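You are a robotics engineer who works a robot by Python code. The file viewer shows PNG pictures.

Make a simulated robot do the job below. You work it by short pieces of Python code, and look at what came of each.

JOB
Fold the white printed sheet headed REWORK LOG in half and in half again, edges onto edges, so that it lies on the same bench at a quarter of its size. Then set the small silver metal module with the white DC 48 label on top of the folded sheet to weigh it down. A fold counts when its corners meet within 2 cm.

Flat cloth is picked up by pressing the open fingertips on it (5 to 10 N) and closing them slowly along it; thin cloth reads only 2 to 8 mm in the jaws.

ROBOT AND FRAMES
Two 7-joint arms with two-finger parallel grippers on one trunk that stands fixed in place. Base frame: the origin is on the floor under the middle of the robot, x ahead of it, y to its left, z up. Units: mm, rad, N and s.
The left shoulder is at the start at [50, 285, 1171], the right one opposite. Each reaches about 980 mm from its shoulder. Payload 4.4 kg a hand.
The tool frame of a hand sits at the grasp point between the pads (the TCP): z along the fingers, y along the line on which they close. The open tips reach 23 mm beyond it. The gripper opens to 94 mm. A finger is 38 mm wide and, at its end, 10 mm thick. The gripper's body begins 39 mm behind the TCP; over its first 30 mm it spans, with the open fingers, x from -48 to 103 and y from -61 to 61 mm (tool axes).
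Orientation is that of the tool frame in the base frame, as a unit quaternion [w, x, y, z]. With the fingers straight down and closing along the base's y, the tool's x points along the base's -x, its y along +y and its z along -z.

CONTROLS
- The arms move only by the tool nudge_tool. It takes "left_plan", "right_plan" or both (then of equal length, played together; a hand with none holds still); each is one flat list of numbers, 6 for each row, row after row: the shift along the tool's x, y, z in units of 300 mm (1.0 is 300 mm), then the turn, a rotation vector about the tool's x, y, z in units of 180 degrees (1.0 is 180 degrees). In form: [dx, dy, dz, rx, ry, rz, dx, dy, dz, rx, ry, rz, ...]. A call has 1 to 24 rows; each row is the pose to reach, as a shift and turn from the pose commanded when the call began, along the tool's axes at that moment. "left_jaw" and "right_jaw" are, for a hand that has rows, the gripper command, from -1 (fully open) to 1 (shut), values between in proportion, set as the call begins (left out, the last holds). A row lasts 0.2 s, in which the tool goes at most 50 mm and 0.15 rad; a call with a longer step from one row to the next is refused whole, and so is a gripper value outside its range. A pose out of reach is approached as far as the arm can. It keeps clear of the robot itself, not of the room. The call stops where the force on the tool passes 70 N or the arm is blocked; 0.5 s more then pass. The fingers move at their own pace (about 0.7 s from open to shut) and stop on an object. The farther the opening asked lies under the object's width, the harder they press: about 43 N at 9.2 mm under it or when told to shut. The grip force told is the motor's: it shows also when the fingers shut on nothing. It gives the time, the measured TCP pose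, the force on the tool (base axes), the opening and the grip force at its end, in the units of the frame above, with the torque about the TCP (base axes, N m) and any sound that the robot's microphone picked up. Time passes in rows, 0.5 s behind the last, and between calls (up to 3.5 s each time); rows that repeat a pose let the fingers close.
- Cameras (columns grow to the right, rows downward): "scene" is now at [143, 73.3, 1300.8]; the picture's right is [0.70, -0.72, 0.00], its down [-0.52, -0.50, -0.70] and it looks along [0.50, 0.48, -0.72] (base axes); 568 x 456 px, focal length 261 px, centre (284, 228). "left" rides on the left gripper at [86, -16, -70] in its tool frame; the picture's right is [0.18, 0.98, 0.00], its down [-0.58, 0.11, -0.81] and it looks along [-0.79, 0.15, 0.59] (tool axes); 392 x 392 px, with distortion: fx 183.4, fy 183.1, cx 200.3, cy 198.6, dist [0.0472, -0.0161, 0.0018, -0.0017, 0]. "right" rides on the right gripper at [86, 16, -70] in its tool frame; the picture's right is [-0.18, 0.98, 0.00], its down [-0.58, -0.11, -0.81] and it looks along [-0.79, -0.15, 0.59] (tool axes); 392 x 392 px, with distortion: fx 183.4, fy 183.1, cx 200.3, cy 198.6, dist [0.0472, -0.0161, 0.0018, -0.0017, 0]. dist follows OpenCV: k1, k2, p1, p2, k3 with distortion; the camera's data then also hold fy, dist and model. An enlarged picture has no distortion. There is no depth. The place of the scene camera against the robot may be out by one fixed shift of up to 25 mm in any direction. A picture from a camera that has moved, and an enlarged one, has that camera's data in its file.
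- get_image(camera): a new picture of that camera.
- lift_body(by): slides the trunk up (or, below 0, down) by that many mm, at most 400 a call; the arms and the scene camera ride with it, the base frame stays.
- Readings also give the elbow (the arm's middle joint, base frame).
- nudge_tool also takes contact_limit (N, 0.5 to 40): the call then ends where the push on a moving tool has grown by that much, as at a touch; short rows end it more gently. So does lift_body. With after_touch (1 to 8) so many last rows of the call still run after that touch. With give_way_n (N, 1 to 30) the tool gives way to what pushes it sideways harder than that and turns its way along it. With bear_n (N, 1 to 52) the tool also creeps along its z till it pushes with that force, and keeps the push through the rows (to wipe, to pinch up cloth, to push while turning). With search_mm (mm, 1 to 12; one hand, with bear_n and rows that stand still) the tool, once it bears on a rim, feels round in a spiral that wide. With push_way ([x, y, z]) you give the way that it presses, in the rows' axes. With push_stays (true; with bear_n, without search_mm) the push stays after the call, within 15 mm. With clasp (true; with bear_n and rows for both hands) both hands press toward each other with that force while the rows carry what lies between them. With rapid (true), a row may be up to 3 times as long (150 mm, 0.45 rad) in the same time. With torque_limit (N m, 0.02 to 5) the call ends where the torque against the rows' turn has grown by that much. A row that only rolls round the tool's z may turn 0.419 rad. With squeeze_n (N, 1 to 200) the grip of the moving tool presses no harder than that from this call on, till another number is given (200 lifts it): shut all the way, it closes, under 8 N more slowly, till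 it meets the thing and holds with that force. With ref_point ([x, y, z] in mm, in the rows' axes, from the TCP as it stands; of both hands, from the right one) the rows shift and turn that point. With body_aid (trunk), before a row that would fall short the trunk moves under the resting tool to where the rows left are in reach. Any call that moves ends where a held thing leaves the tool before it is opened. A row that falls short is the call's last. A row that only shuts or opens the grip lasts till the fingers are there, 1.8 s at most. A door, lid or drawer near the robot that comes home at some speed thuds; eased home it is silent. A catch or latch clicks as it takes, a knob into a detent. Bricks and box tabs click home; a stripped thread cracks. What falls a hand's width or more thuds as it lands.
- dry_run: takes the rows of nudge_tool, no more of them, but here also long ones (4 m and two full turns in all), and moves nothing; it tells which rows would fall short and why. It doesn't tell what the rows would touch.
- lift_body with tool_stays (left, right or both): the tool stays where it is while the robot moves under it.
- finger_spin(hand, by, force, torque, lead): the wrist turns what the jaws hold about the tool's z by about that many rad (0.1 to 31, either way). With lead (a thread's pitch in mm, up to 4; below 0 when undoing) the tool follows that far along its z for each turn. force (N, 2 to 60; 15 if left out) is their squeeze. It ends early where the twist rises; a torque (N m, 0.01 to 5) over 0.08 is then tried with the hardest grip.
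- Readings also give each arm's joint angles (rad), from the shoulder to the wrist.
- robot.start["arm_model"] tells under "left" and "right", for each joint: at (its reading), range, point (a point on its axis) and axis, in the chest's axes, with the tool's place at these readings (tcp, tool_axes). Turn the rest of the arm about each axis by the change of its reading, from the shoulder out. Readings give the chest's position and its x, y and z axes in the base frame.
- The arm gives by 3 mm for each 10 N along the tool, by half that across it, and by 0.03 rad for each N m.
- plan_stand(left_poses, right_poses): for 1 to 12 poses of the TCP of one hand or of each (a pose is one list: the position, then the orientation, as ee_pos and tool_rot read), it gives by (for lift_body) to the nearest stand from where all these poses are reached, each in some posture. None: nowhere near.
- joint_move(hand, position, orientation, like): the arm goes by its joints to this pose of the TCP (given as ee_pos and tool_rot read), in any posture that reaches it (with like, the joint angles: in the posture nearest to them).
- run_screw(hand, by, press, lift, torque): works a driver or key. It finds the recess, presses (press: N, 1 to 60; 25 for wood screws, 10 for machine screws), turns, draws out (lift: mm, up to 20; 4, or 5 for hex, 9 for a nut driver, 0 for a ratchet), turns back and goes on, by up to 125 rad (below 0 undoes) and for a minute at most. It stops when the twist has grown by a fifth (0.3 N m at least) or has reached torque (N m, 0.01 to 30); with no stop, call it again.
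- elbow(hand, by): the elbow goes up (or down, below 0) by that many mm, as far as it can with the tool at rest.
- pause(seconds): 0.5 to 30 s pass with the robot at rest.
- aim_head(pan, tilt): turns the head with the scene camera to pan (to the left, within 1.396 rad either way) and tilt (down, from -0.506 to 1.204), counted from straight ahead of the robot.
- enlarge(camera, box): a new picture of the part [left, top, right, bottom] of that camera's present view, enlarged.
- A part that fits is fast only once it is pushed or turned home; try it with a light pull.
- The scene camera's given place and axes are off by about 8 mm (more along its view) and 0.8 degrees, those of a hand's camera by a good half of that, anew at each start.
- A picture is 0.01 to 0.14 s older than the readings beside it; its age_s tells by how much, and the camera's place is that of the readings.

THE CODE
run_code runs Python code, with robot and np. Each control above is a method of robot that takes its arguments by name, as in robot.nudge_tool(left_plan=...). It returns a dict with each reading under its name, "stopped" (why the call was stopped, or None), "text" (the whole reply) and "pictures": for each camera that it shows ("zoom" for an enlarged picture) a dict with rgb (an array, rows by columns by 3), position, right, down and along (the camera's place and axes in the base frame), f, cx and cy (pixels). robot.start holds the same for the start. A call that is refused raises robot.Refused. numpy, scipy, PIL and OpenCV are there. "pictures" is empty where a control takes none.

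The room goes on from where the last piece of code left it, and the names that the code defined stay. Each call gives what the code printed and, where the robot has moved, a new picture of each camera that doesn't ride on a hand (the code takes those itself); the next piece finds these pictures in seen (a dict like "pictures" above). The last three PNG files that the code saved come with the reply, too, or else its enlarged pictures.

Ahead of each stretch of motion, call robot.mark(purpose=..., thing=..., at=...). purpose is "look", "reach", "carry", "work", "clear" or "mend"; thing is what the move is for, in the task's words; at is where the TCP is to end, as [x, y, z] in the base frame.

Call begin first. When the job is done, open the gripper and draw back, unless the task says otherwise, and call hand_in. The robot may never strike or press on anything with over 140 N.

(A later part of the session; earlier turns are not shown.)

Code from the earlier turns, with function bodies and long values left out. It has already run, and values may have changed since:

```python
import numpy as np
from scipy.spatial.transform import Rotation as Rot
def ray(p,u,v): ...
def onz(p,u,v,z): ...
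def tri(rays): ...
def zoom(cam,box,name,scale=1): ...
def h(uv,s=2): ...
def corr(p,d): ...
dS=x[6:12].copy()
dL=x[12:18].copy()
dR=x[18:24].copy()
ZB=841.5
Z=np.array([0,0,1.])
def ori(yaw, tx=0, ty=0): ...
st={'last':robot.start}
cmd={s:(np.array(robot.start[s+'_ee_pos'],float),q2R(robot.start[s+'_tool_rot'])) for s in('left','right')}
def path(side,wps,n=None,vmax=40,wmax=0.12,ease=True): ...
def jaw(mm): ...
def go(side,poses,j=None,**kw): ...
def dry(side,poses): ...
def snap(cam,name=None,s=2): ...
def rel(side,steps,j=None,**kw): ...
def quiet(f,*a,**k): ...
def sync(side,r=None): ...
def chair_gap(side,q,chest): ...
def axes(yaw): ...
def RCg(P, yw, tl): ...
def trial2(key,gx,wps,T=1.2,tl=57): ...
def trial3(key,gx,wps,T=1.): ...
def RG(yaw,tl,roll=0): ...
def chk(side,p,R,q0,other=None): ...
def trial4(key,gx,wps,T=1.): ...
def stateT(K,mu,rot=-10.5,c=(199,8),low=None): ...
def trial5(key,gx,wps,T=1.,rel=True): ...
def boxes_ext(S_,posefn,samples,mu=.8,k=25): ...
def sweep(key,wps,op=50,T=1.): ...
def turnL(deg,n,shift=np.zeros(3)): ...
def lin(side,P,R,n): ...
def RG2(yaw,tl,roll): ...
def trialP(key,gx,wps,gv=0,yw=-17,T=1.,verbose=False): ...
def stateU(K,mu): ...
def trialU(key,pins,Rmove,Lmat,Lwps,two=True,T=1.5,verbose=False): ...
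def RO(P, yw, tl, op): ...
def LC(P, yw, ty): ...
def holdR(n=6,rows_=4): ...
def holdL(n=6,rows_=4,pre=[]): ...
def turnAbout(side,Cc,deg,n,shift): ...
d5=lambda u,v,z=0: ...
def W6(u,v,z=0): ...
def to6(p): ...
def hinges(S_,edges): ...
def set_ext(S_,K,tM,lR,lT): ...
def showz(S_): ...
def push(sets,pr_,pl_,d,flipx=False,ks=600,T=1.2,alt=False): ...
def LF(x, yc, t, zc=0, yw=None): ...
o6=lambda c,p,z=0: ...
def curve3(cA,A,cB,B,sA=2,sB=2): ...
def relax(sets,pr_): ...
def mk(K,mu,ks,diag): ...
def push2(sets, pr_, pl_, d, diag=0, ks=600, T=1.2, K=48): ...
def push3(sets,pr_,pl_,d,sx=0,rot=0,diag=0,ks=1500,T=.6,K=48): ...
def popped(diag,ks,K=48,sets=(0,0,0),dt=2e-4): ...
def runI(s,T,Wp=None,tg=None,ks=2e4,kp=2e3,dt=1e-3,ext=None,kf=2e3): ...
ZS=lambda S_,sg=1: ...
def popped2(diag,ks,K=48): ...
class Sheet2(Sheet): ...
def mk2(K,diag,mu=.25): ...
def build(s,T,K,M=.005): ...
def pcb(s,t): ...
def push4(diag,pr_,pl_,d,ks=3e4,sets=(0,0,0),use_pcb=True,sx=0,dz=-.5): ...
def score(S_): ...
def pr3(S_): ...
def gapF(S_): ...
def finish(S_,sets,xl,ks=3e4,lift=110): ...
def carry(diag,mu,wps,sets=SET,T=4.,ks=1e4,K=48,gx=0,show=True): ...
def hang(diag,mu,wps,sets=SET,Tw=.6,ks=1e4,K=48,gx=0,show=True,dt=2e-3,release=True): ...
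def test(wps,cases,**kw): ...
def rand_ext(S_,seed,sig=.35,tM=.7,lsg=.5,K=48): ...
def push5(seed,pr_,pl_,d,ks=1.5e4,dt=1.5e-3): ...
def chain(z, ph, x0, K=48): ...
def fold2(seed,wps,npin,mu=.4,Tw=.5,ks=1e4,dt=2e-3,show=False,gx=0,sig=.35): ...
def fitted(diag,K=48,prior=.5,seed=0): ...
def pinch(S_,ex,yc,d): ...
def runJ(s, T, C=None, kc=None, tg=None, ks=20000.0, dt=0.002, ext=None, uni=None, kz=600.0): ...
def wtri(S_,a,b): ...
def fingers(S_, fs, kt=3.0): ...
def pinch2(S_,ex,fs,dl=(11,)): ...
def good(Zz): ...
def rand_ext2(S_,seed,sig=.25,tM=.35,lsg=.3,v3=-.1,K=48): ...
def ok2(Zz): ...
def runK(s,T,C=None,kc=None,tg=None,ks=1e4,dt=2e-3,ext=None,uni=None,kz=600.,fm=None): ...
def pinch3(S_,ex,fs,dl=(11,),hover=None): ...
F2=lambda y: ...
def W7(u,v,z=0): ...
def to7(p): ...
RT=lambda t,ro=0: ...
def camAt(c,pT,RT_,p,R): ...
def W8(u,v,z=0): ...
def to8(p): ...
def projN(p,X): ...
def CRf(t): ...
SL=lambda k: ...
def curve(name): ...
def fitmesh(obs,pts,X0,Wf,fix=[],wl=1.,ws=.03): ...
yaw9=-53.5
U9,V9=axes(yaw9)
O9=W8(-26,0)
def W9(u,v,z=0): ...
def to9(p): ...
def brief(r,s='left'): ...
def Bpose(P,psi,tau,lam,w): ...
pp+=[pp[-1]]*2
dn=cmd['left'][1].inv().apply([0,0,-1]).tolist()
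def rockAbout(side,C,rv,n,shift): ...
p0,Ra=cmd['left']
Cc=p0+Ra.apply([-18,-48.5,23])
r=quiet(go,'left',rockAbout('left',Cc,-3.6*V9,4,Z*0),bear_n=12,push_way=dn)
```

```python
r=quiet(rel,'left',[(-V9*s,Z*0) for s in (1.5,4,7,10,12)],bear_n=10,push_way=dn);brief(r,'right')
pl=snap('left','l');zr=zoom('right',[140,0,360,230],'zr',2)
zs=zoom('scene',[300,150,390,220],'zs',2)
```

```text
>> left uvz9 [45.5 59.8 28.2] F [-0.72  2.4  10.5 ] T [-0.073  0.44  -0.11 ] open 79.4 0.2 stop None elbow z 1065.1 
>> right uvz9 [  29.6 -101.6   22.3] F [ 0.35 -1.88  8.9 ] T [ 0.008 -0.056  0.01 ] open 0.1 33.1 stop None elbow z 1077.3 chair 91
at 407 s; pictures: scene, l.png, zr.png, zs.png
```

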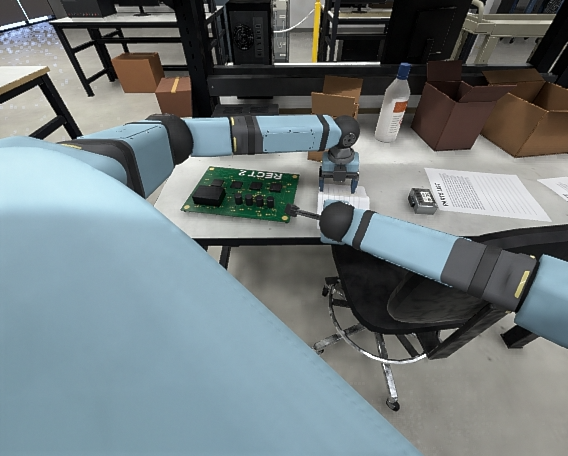

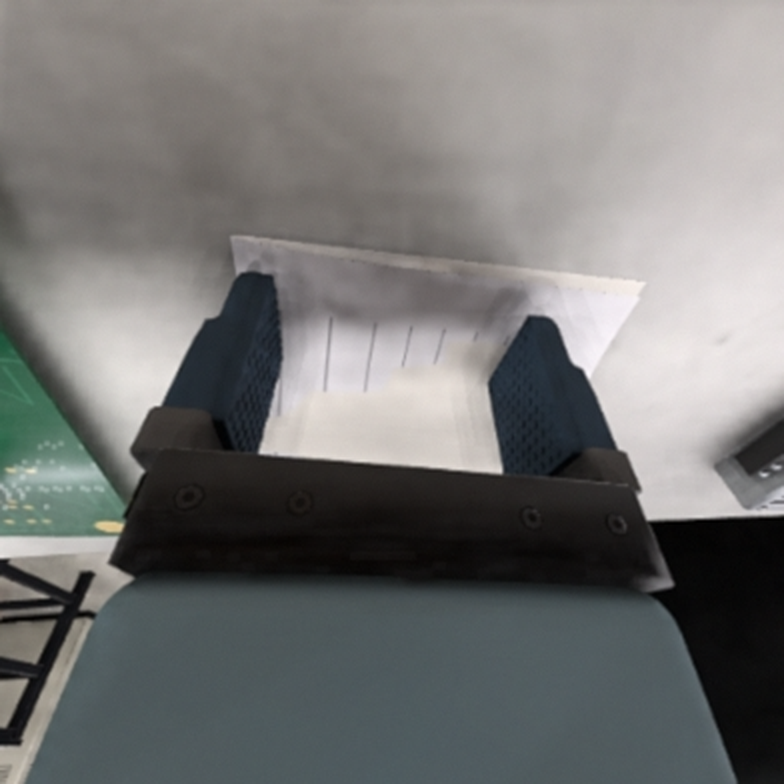

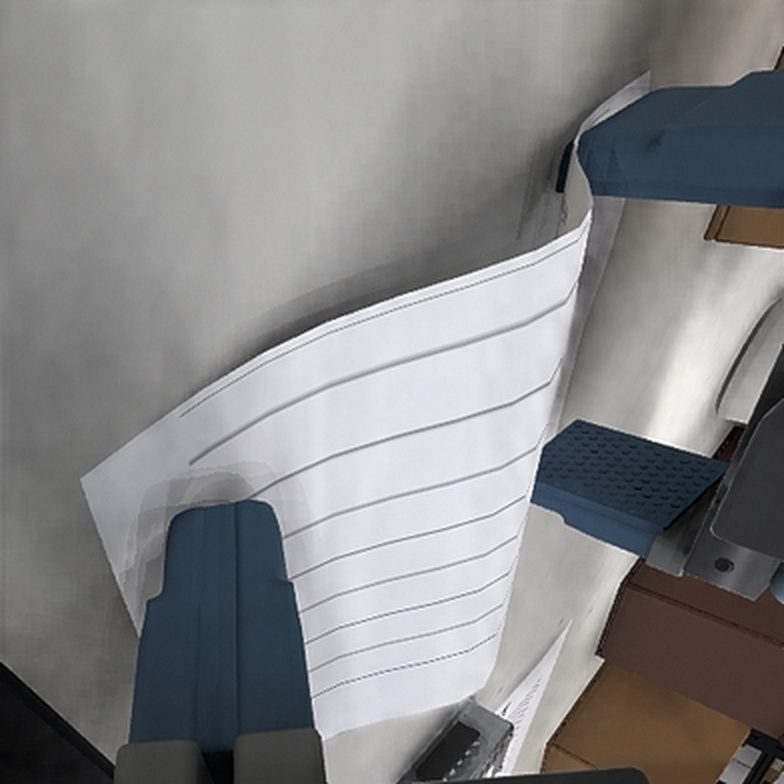

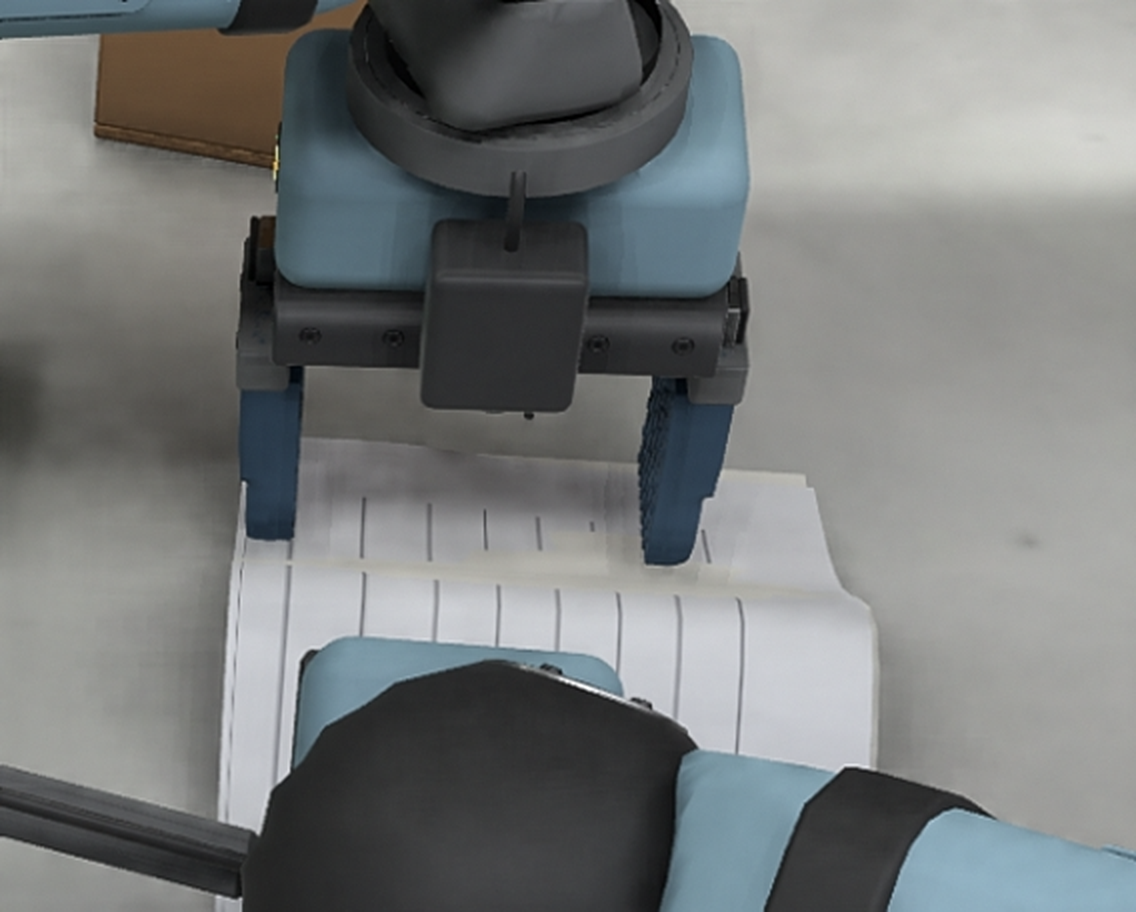

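```python
p0,Ra=cmd['left'];Cc=p0+Ra.apply([-18,-48.5,23])
e=(ori(yaw9-90).inv()*Ra).as_euler('XYZ',degrees=True);print('now',e.round(1))
r=quiet(go,'left',rockAbout('left',Cc,3.9*V9,5,-14*V9),bear_n=11,push_way=dn);brief(r,'right')
pl=snap('left','l0')
p0,Ra=cmd['left'];PV=p0+Ra.apply([-18,48.6,23]);print('pivot',to9(PV).round(1),(ori(yaw9-90).inv()*Ra).as_euler('XYZ',degrees=True).round(1))
ps=[(0,3),(1,9),(5,15.5),(10.5,21),(17,26),(24,30),(31.5,32),(39.5,32.5),(47.5,32.5),(55.5,32.5),(63.5,32.5),(71,31),(78,27.5),(84,22.5),(88.5,17),(90,14)]
pp=[Bpose(PV,a,b,5,79.3) for a,b in ps]
dry('left',pp)
r=st['last'];ch=np.array(r['chest position']);q=np.array(r['left_joint angles']);qR=np.array(r['right_joint angles'])
for p,R in pp[2::3]+[pp[-1]]: q=chk('left',p,R,q,qR)
zr=zoom('right',[140,0,360,230],'zr',2);zs=zoom('scene',[300,150,390,220],'zs',2)
```

```text
now [-2.9  6.  -0.4]
>> left uvz9 [47.9 48.1 27.6] F [ 0.68  3.1  12.4 ] T [-0.123 -0.519  0.15 ] open 79.4 0.2 stop None elbow z 1067.4 
>> right uvz9 [  29.7 -101.9   22.4] F [ 0.02 -0.14  7.8 ] T [ 0.08  -0.059 -0.03 ] open 0.1 33.3 stop None elbow z 1077.9 chair 91
pivot [97.3 33.4  3.9] [-1.2  6.2 -0.8]
every row is in reach
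[38. 38. 40.] err 0.0 chair 322.0 arms 204.0 q [ 1.2   0.75 -1.35  1.39  1.17 -1.73 -1.82] wrist [ 81.  26. 196.]
[45. 27. 49.] err 0.0 chair 313.0 arms 201.0 q [ 1.23  0.63 -1.37  1.21  1.25 -2.   -1.55] wrist [125.  44. 189.]
[48. 15. 51.] err 0.0 chair 300.0 arms 211.0 q [ 1.25  0.63 -1.39  1.14  1.48 -2.01 -1.17] wrist [119.  66. 187.]
[53.  2. 50.] err 0.0 chair 287.0 arms 216.0 q [ 1.2   0.66 -1.3   1.17  1.62 -1.93 -0.76] wrist [ 97.  75. 188.]
[ 60. -15.  41.] err 0.0 chair 267.0 arms 204.0 q [ 1.15  0.75 -1.26  1.38  1.51 -1.71 -0.37] wrist [ 77.  32. 196.]
[ 61. -17.  39.] err 0.0 chair 264.0 arms 200.0 q [ 1.15  0.76 -1.27  1.41  1.47 -1.68 -0.32] wrist [ 77.  21. 196.]
at 409 s; pictures: scene, l0.png, zr.png, zs.png
```

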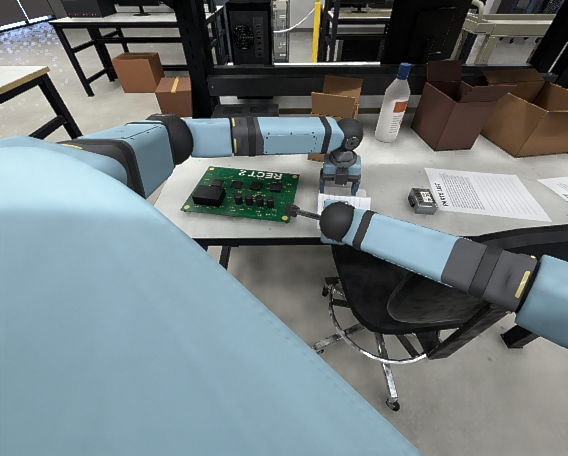

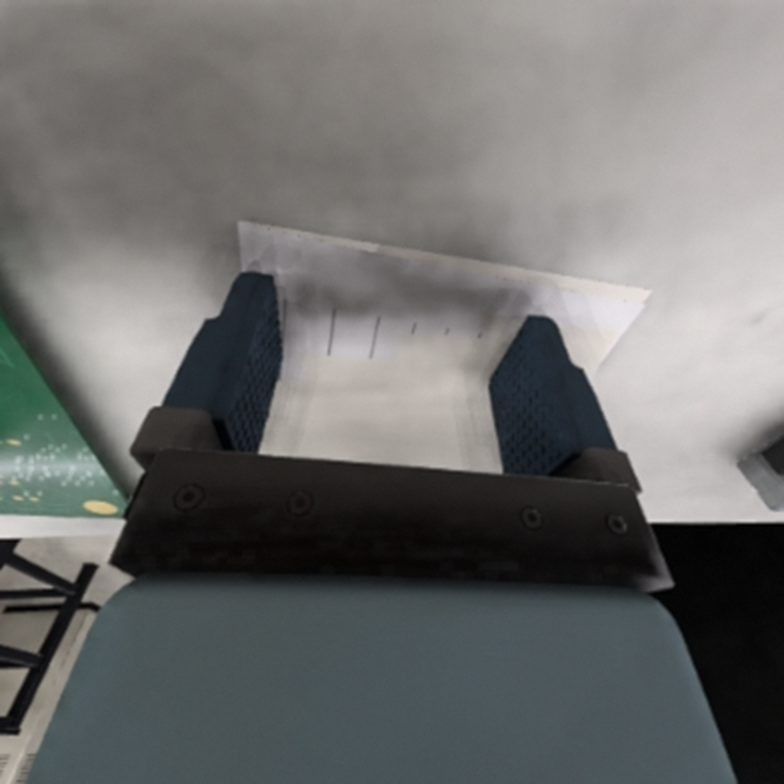

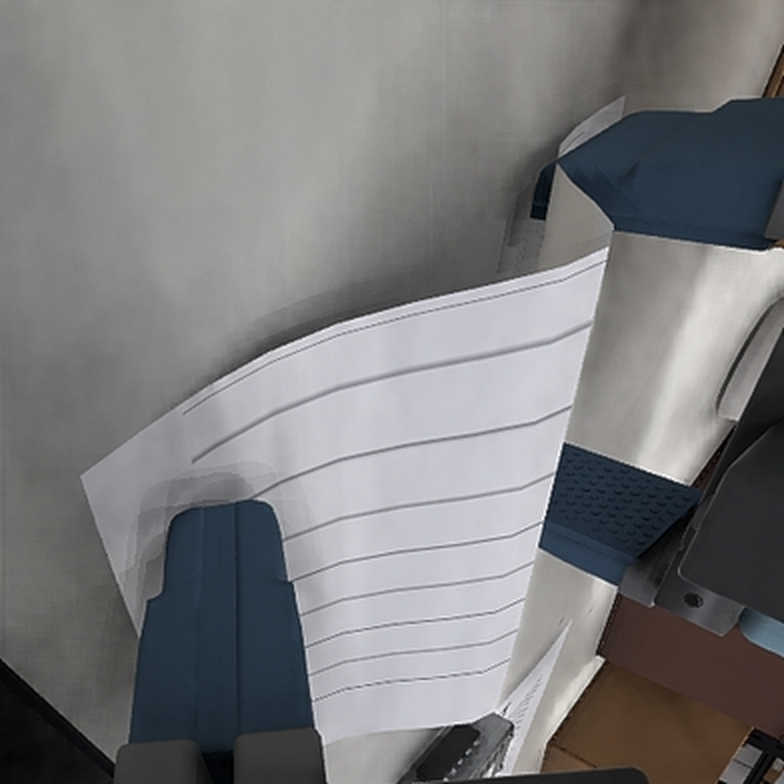

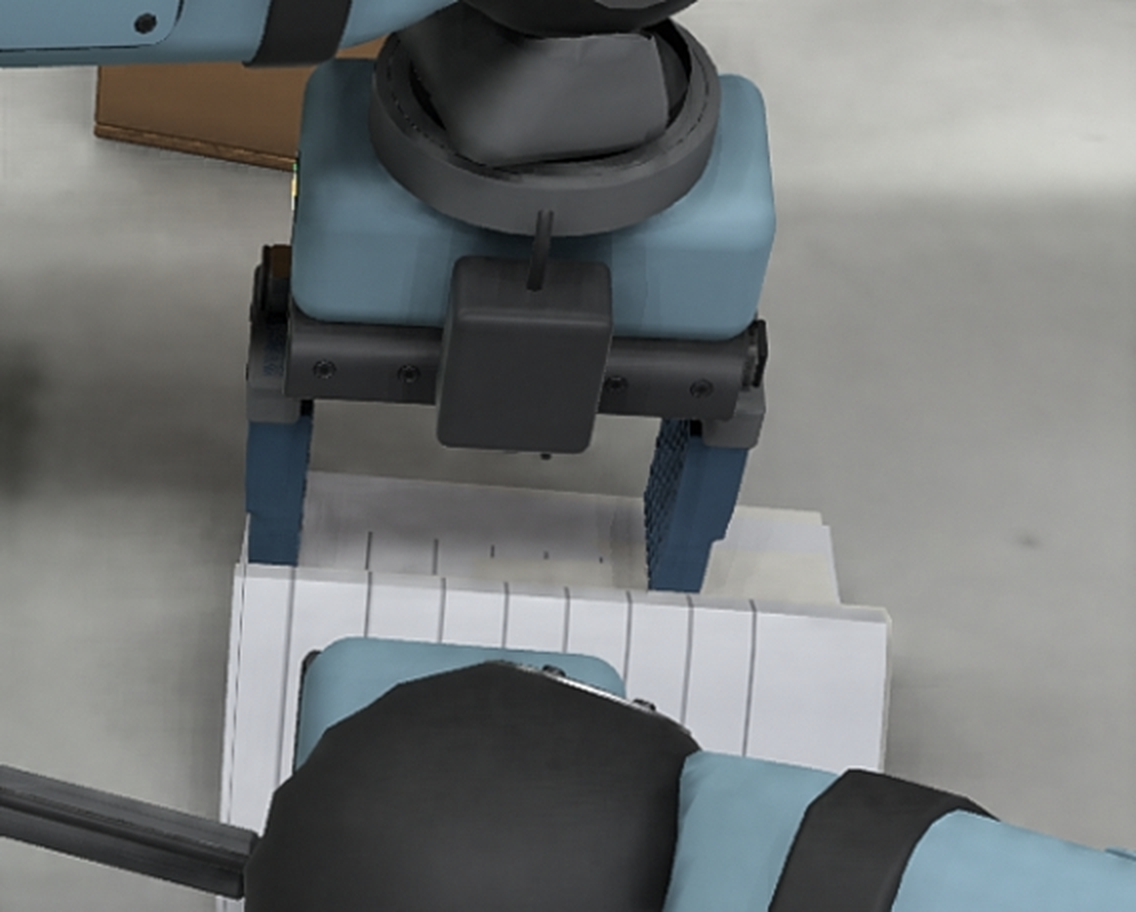

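```python
ps=[(0,4),(1,10.5),(4.5,17),(10,22.5),(16.5,27.5),(23.5,31.5),(31.5,33.5),(39.5,34),(47.5,34),(55.5,34),(63.5,34),(71,32),(78,28.5),(84,23.5),(88.5,18),(90,15)]
pp=[Bpose(PV,a,b,5,79.3) for a,b in ps]
dry('left',pp)
robot.mark(purpose='work',thing='REWORK LOG sheet: straddle the ridge of the second fold',at=Bpose(PV,90,0,0,79.3)[0].tolist())
r=quiet(go,'left',pp,bear_n=7,push_way=cmd['left'][1].inv().apply([0,0,-1]).tolist());brief(r,'right')
p0,Ra=cmd['left'];print('pivot',to9(p0+Ra.apply([-18,48.6,23])).round(1),(ori(yaw9).inv()*Ra).as_euler('XYZ',degrees=True).round(1))
pl=snap('left','l');zr=zoom('right',[140,0,360,230],'zr',2);zs=zoom('scene',[300,150,390,220],'zs',2)
```

```text
every row is in reach
>> left uvz9 [83.4 -4.2 40.6] F [ 0.7 -0.4  0.8] T [ 0.016 -0.012  0.03 ] open 79.3 0.1 stop None elbow z 1059.7 
>> right uvz9 [  29.5 -101.5   22.3] F [-0.75 -2.18  6.6 ] T [ 0.03 -0.06 -0.01] open 0.1 33.3 stop None elbow z 1077.9 chair 90
pivot [98.8 35.9  3.6] [15.6  6.4  0.2]
at 412 s; pictures: scene, l.png, zr.png, zs.png
```

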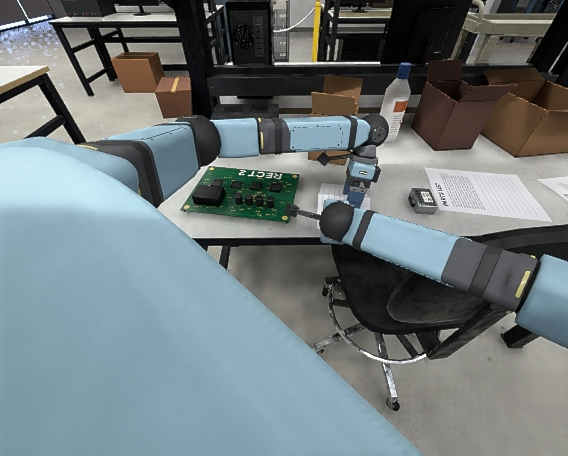

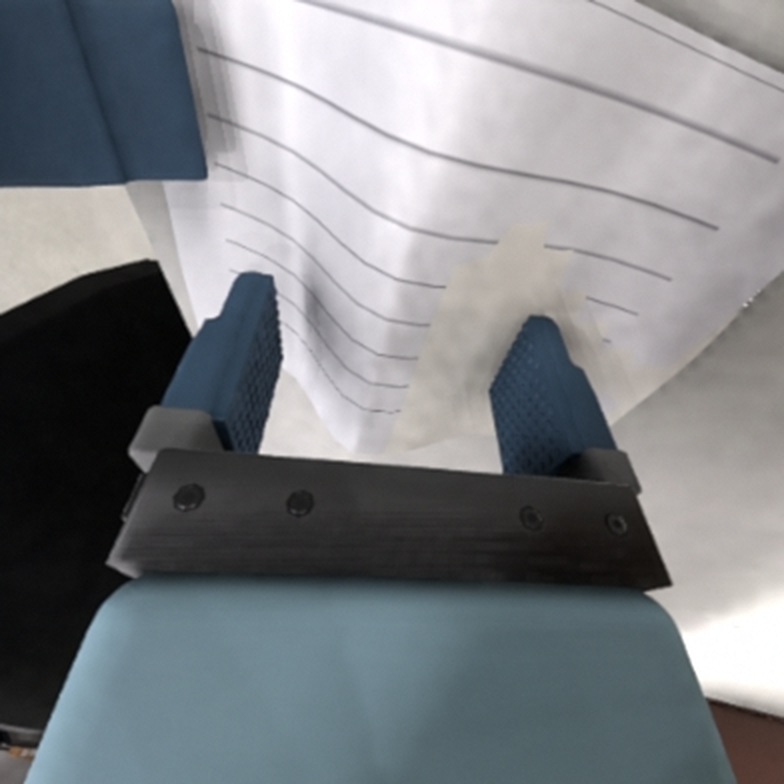

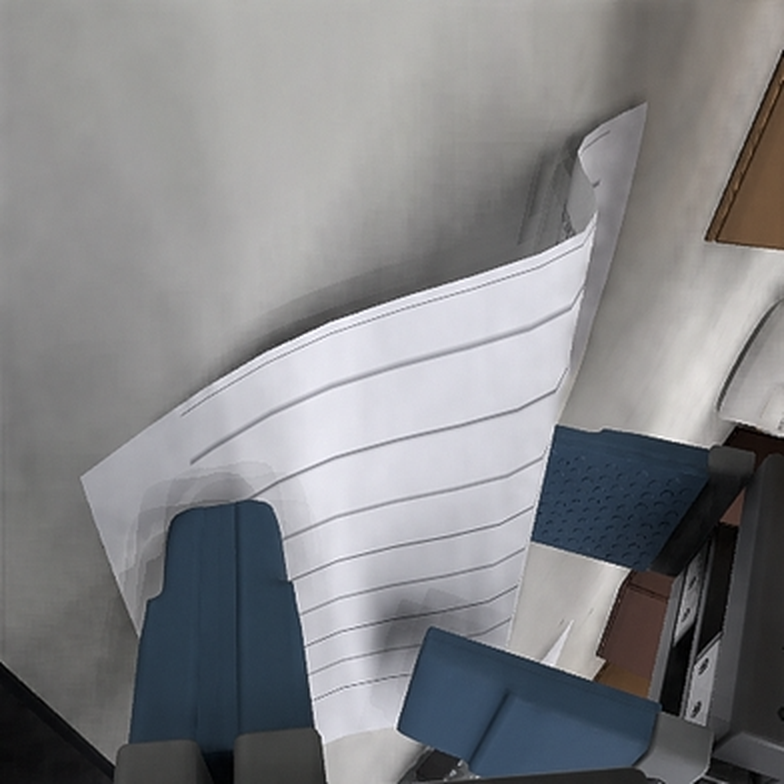

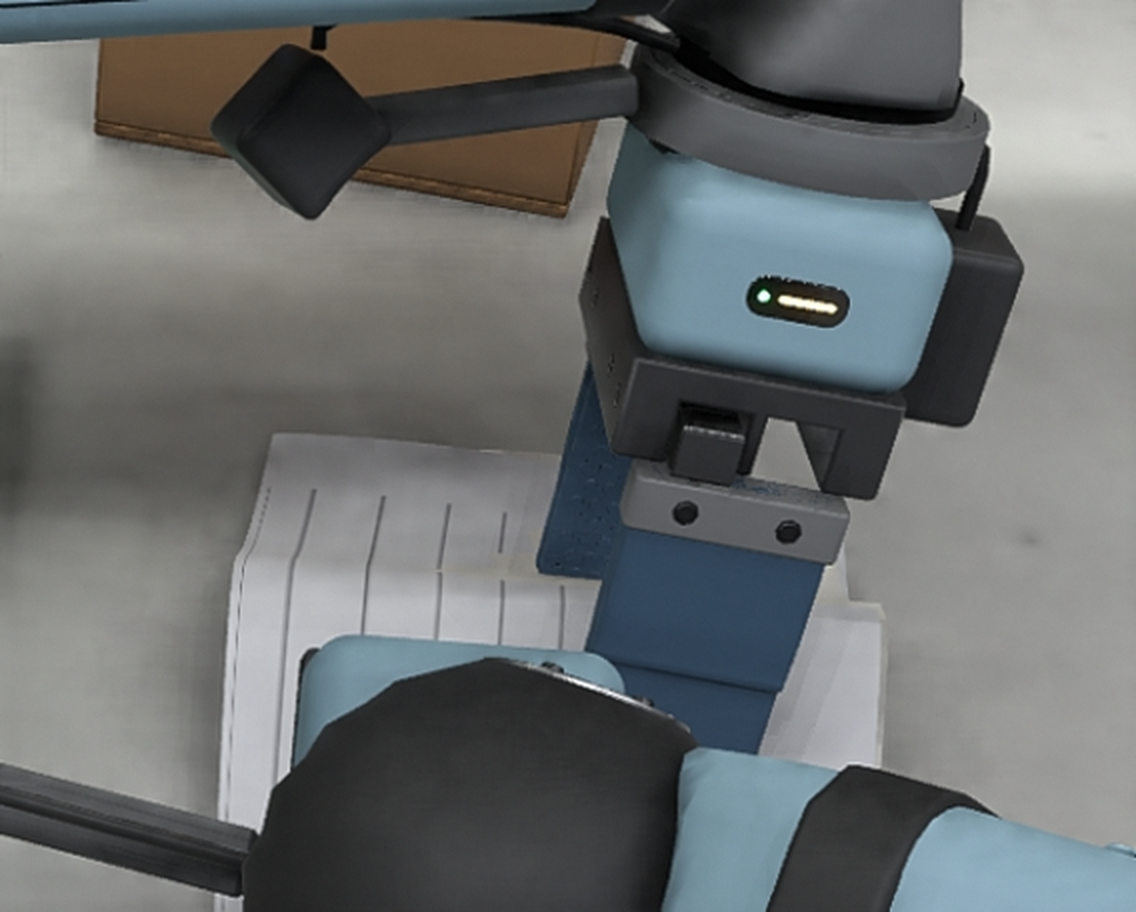

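```python
cl=corr(pl,dL);cr=corr(zr,dR);cs=corr(zs,dS)
print('far ends',[to9(onz(cl,*h(uv),ZB+z)).round().tolist() for uv,z in[((778,160),4),((718,228),4),((671,280),3),((637,314),2),((610,341),2)]])
print('far edge',[to9(onz(cl,*h(uv),ZB+z)).round().tolist() for uv,z in[((783,275),4),((700,345),3),((620,420),2)]])
print('near ends',[to9(onz(cl,*h(uv),ZB+2)).round().tolist() for uv in[(198,48),(207,115),(215,163),(221,204),(226,240)]])
print('front edge top',[to9(onz(cl,*h(uv),ZB+2)).round().tolist() for uv in[(163,184),(178,260),(195,335)]],'bottom',[to9(onz(cl,*h(uv),ZB+1)).round().tolist() for uv in[(128,184),(158,260)]])
print('crease far',to9(tri([ray(cr,*h((647,102))),ray(cs,*h((272,433)))])[0]).round(),to9(onz(cr,*h((647,102)),ZB+3)).round())
print('open apex',to9(tri([ray(cl,*h((360,455))),ray(cs,*h((882,620)))])[0]).round())
zl=zoom('left',[190,90,392,240],'zl',2);zl2=zoom('left',[50,60,200,240],'zl2',2)
```

```text
far ends [[17.0, 67.0, 4.0], [33.0, 66.0, 4.0], [48.0, 65.0, 3.0], [62.0, 64.0, 2.0], [73.0, 62.0, 2.0]]
far edge [[39.0, 89.0, 4.0], [65.0, 87.0, 3.0], [106.0, 86.0, 2.0]]
near ends [[26.0, -79.0, 2.0], [41.0, -80.0, 2.0], [54.0, -80.0, 2.0], [66.0, -81.0, 2.0], [79.0, -81.0, 2.0]]
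front edge top [[65.0, -101.0, 2.0], [94.0, -104.0, 2.0], [133.0, -106.0, 2.0]] bottom [[70.0, -116.0, 1.0], [98.0, -114.0, 1.0]]
crease far [ 8. 96. -1.] [ 6. 82.  3.]
open apex [132. -10.  41.]
at 412 s; pictures: zl.png, zl2.png
```

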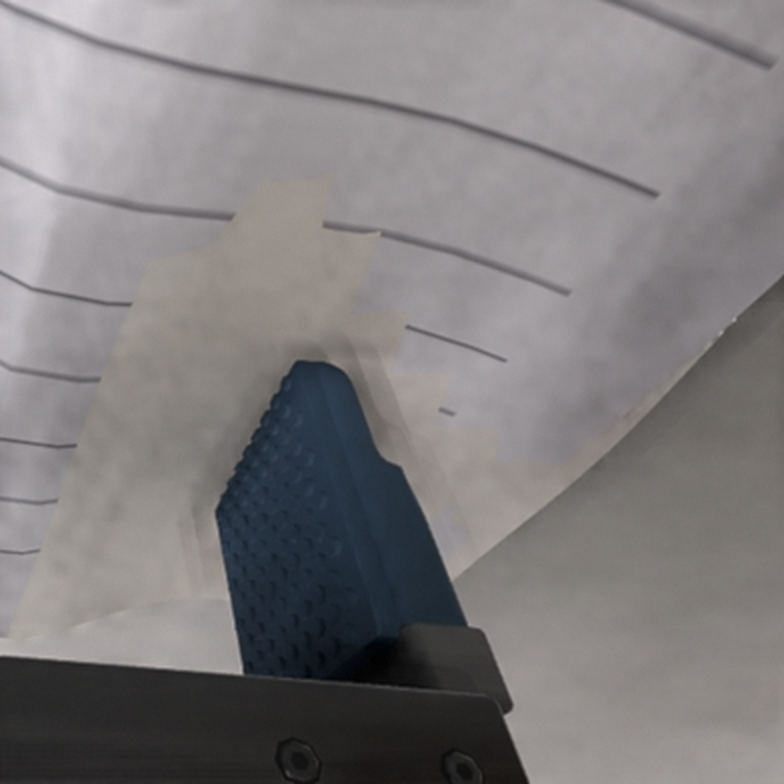

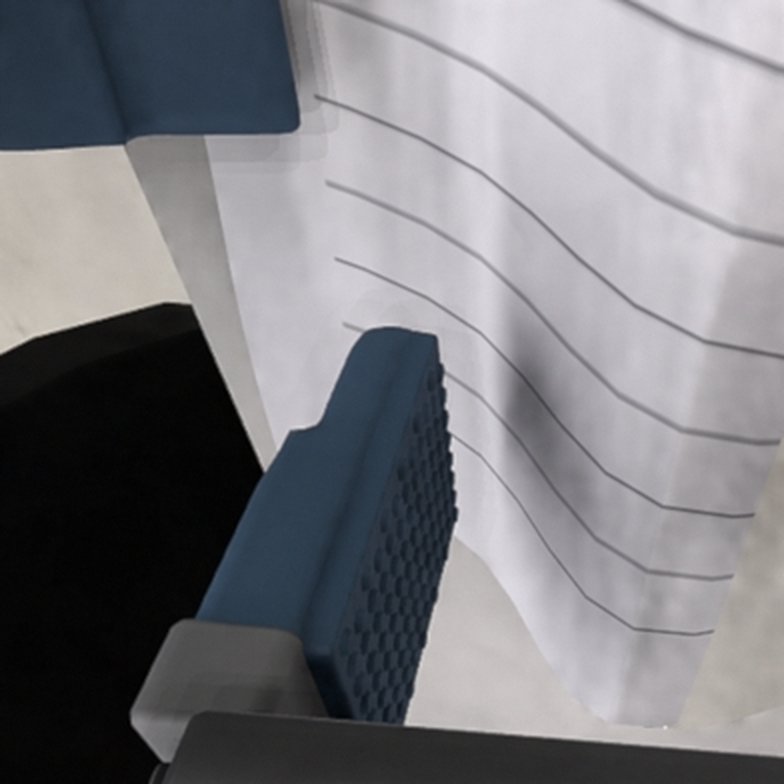

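```python
p0,Ra=cmd['left'];PV=p0+Ra.apply([-18,48.6,23])
pp=[Bpose(PV-1.0*V9*k/4-Z*.3*k,90-.4*k,b,l,79.3) for k,(b,l) in enumerate([(12.5,5.5),(8,4),(3.5,2.5),(0,1.5),(-.6,1.2)])];pp+=[pp[-1]]*2
r=quiet(go,'left',pp,bear_n=7,push_way=cmd['left'][1].inv().apply([0,0,-1]).tolist());brief(r,'right')
p0,Ra=cmd['left'];print('tips',[to9(p0+Ra.apply(c)).round(1).tolist() for c in([-18,40,23],[18,40,23],[-18,-40,23],[18,-40,23])],(ori(yaw9).inv()*Ra).as_euler('XYZ',degrees=True).round(1))
pl=snap('left','l');zr=zoom('right',[140,0,360,230],'zr',2);zs=zoom('scene',[300,150,390,220],'zs',2)
```

```text
>> left uvz9 [ 79.6 -12.4  25.9] F [0.56 0.99 5.51] T [ 0.077 -0.132  0.   ] open 80.1 0.9 stop None elbow z 1057.7 
>> right uvz9 [  29.7 -101.4   22.3] F [-0.12 -0.7   6.52] T [ 0.064 -0.048  0.04 ] open 0.1 33.5 stop None elbow z 1077.9 chair 90
tips [[98.1, 27.6, 3.3], [62.1, 28.4, 4.0], [96.3, -52.4, 1.8], [60.3, -51.6, 2.5]] [-1.1  1.2  1.3]
at 414 s; pictures: scene, l.png, zr.png, zs.png
```

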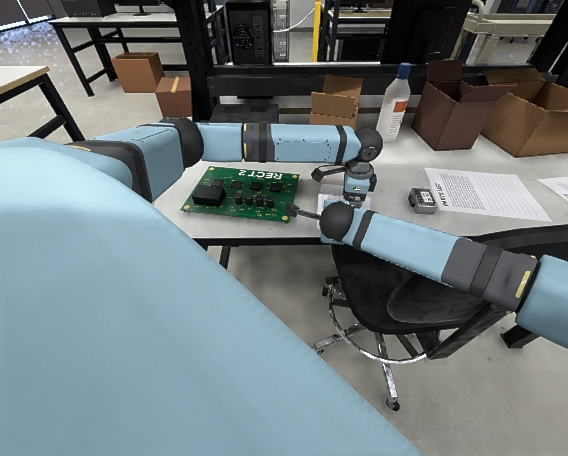

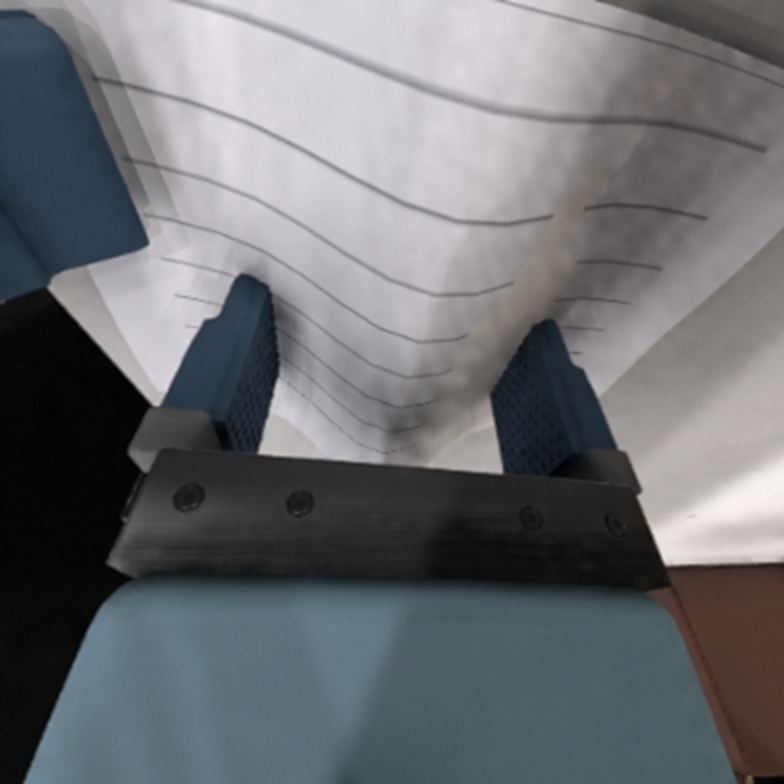

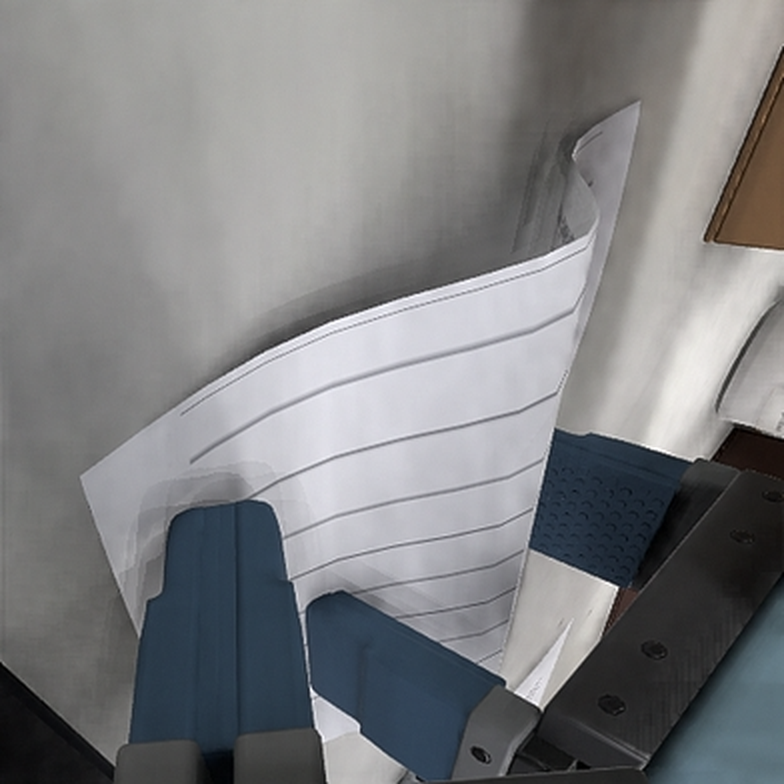

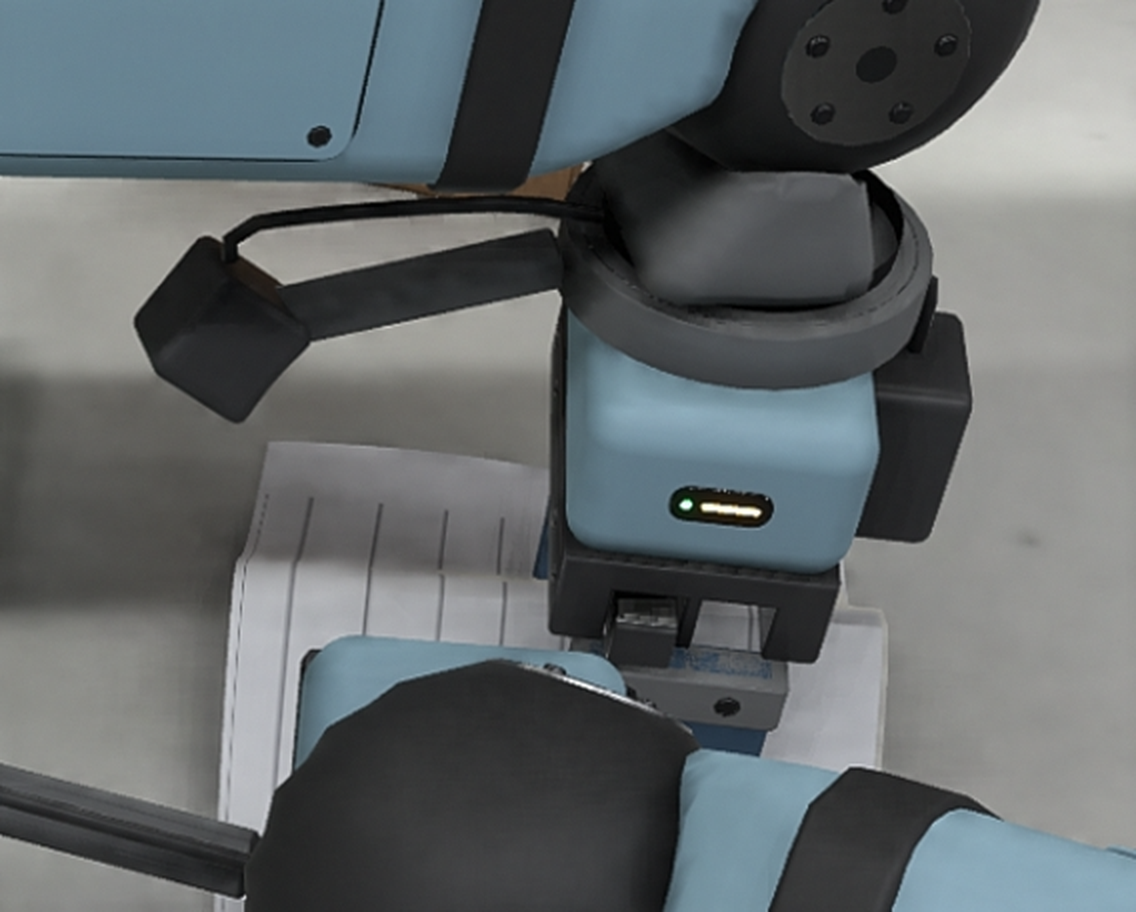

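```python
sync('right')
wait=RCg(W9(24,-152,70),-54,44)
robot.mark(purpose='clear',thing='REWORK LOG sheet, front margin',at=wait[0].tolist())
p,R=cmd['right']
r=quiet(go,'right',path('right',[(p+20*Z-4*V9,R),wait],vmax=25));brief(r,'left');sync('right')
robot.mark(purpose='work',thing='REWORK LOG sheet: pinch the second fold',at=W9(80,-12,36).tolist())
r=quiet(rel,'left',[(Z*0,Z*0)]*6,jaw(24),bear_n=6,squeeze_n=20)
pl=snap('left','l');zr=zoom('right',[160,0,380,230],'zr',2)
```

```text
>> right uvz9 [  25.5 -161.2   89.7] F [-0.38  0.16  0.2 ] T [0.008 0.044 0.   ] open 0.1 33.1 stop None elbow z 1110.5 chair 140
>> left uvz9 [ 80.1 -13.2  25.8] F [ 0.4 -0.3  6.9] T [ 0.229 -0.095 -0.01 ] open 80.0 0.7 stop None elbow z 1057.7 
>> left uvz9 [ 79.3 -13.3  23. ] F [-0.13 -0.21  4.73] T [-0.048 -0.014  0.   ] open 23.5 0.3 stop None elbow z 1061.2
at 421 s; pictures: scene, l.png, zr.png
```

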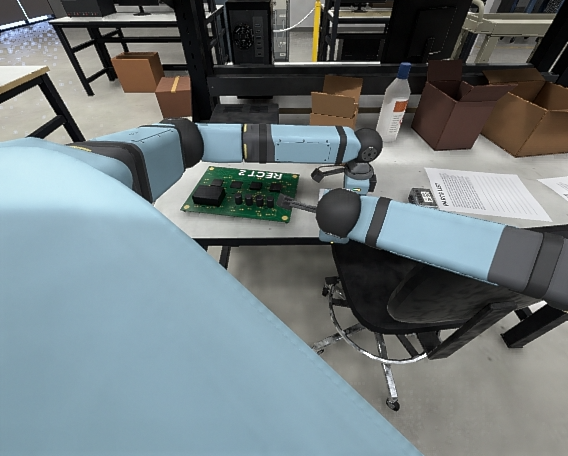

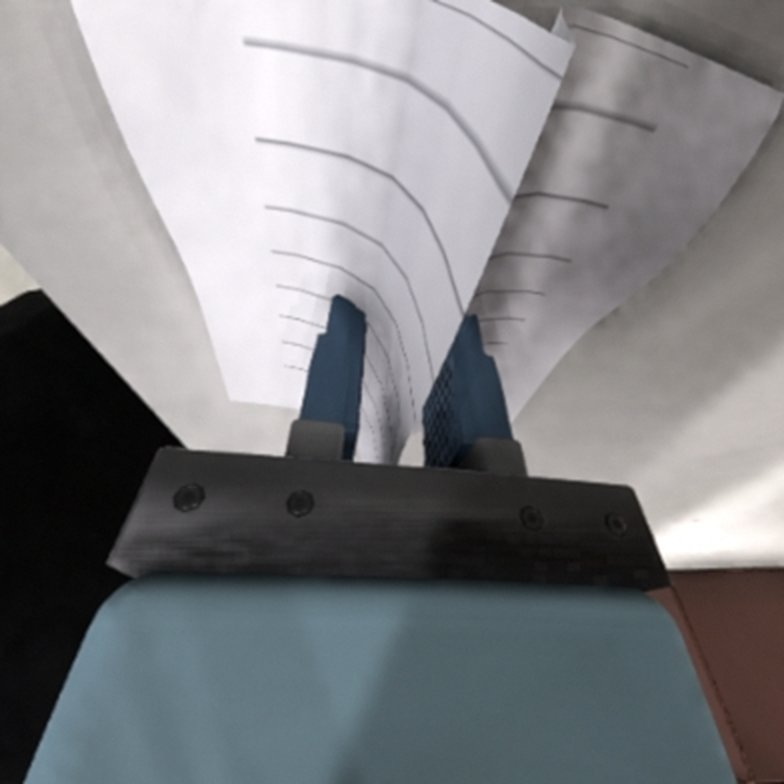

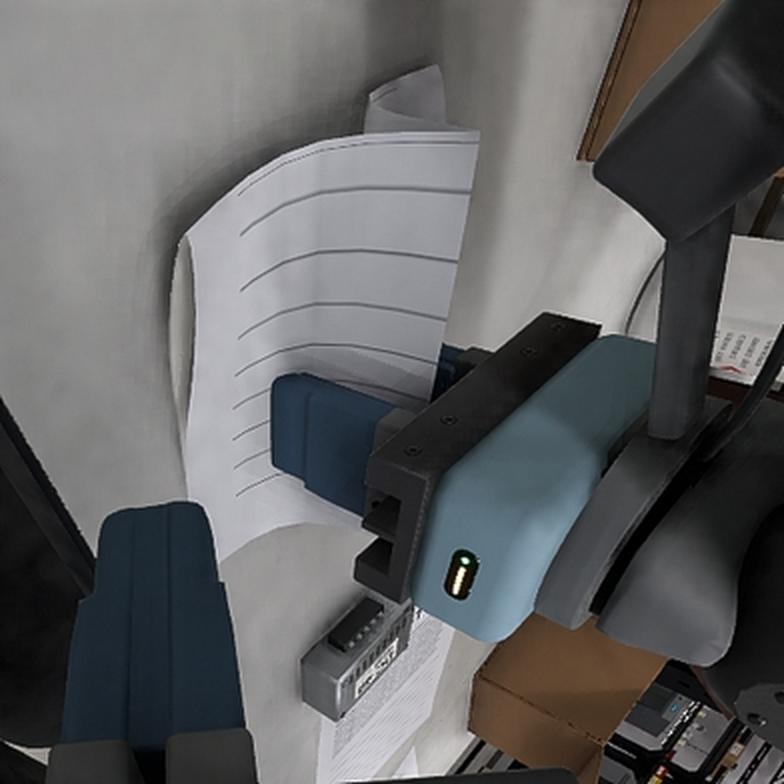

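```python
r=quiet(rel,'left',[(Z*z,Z*0) for z in(3,7,11,14,15,15,15)],1.0,squeeze_n=20)
sync('left')
pl=snap('left','l0');zr=zoom('right',[160,0,380,230],'r0',2)
if 1<r['left_opening']<8:
    R9=ori(yaw9)
    robot.mark(purpose='work',thing='REWORK LOG sheet: second fold, lift the crease',at=W9(72,-10,106).tolist())
    r=quiet(go,'left',path('left',[(W9(72,-10,106),R9)],vmax=16))
    pl=snap('left','l');zr=zoom('right',[172,0,392,230],'zr',2)
```

```text
>> left uvz9 [ 79.1 -14.3  36.1] F [ 0.   -0.11  0.71] T [-0.016  0.012 -0.02 ] open 3.7 22.4 stop None elbow z 1063.5 
>> left uvz9 [ 71.  -10.9 107.4] F [ 0.16 -0.12  0.4 ] T [ 0.002 -0.064 -0.01 ] open 3.7 21.4 stop None elbow z 1086.0
at 425 s; pictures: scene, r0.png, l.png, zr.png
```

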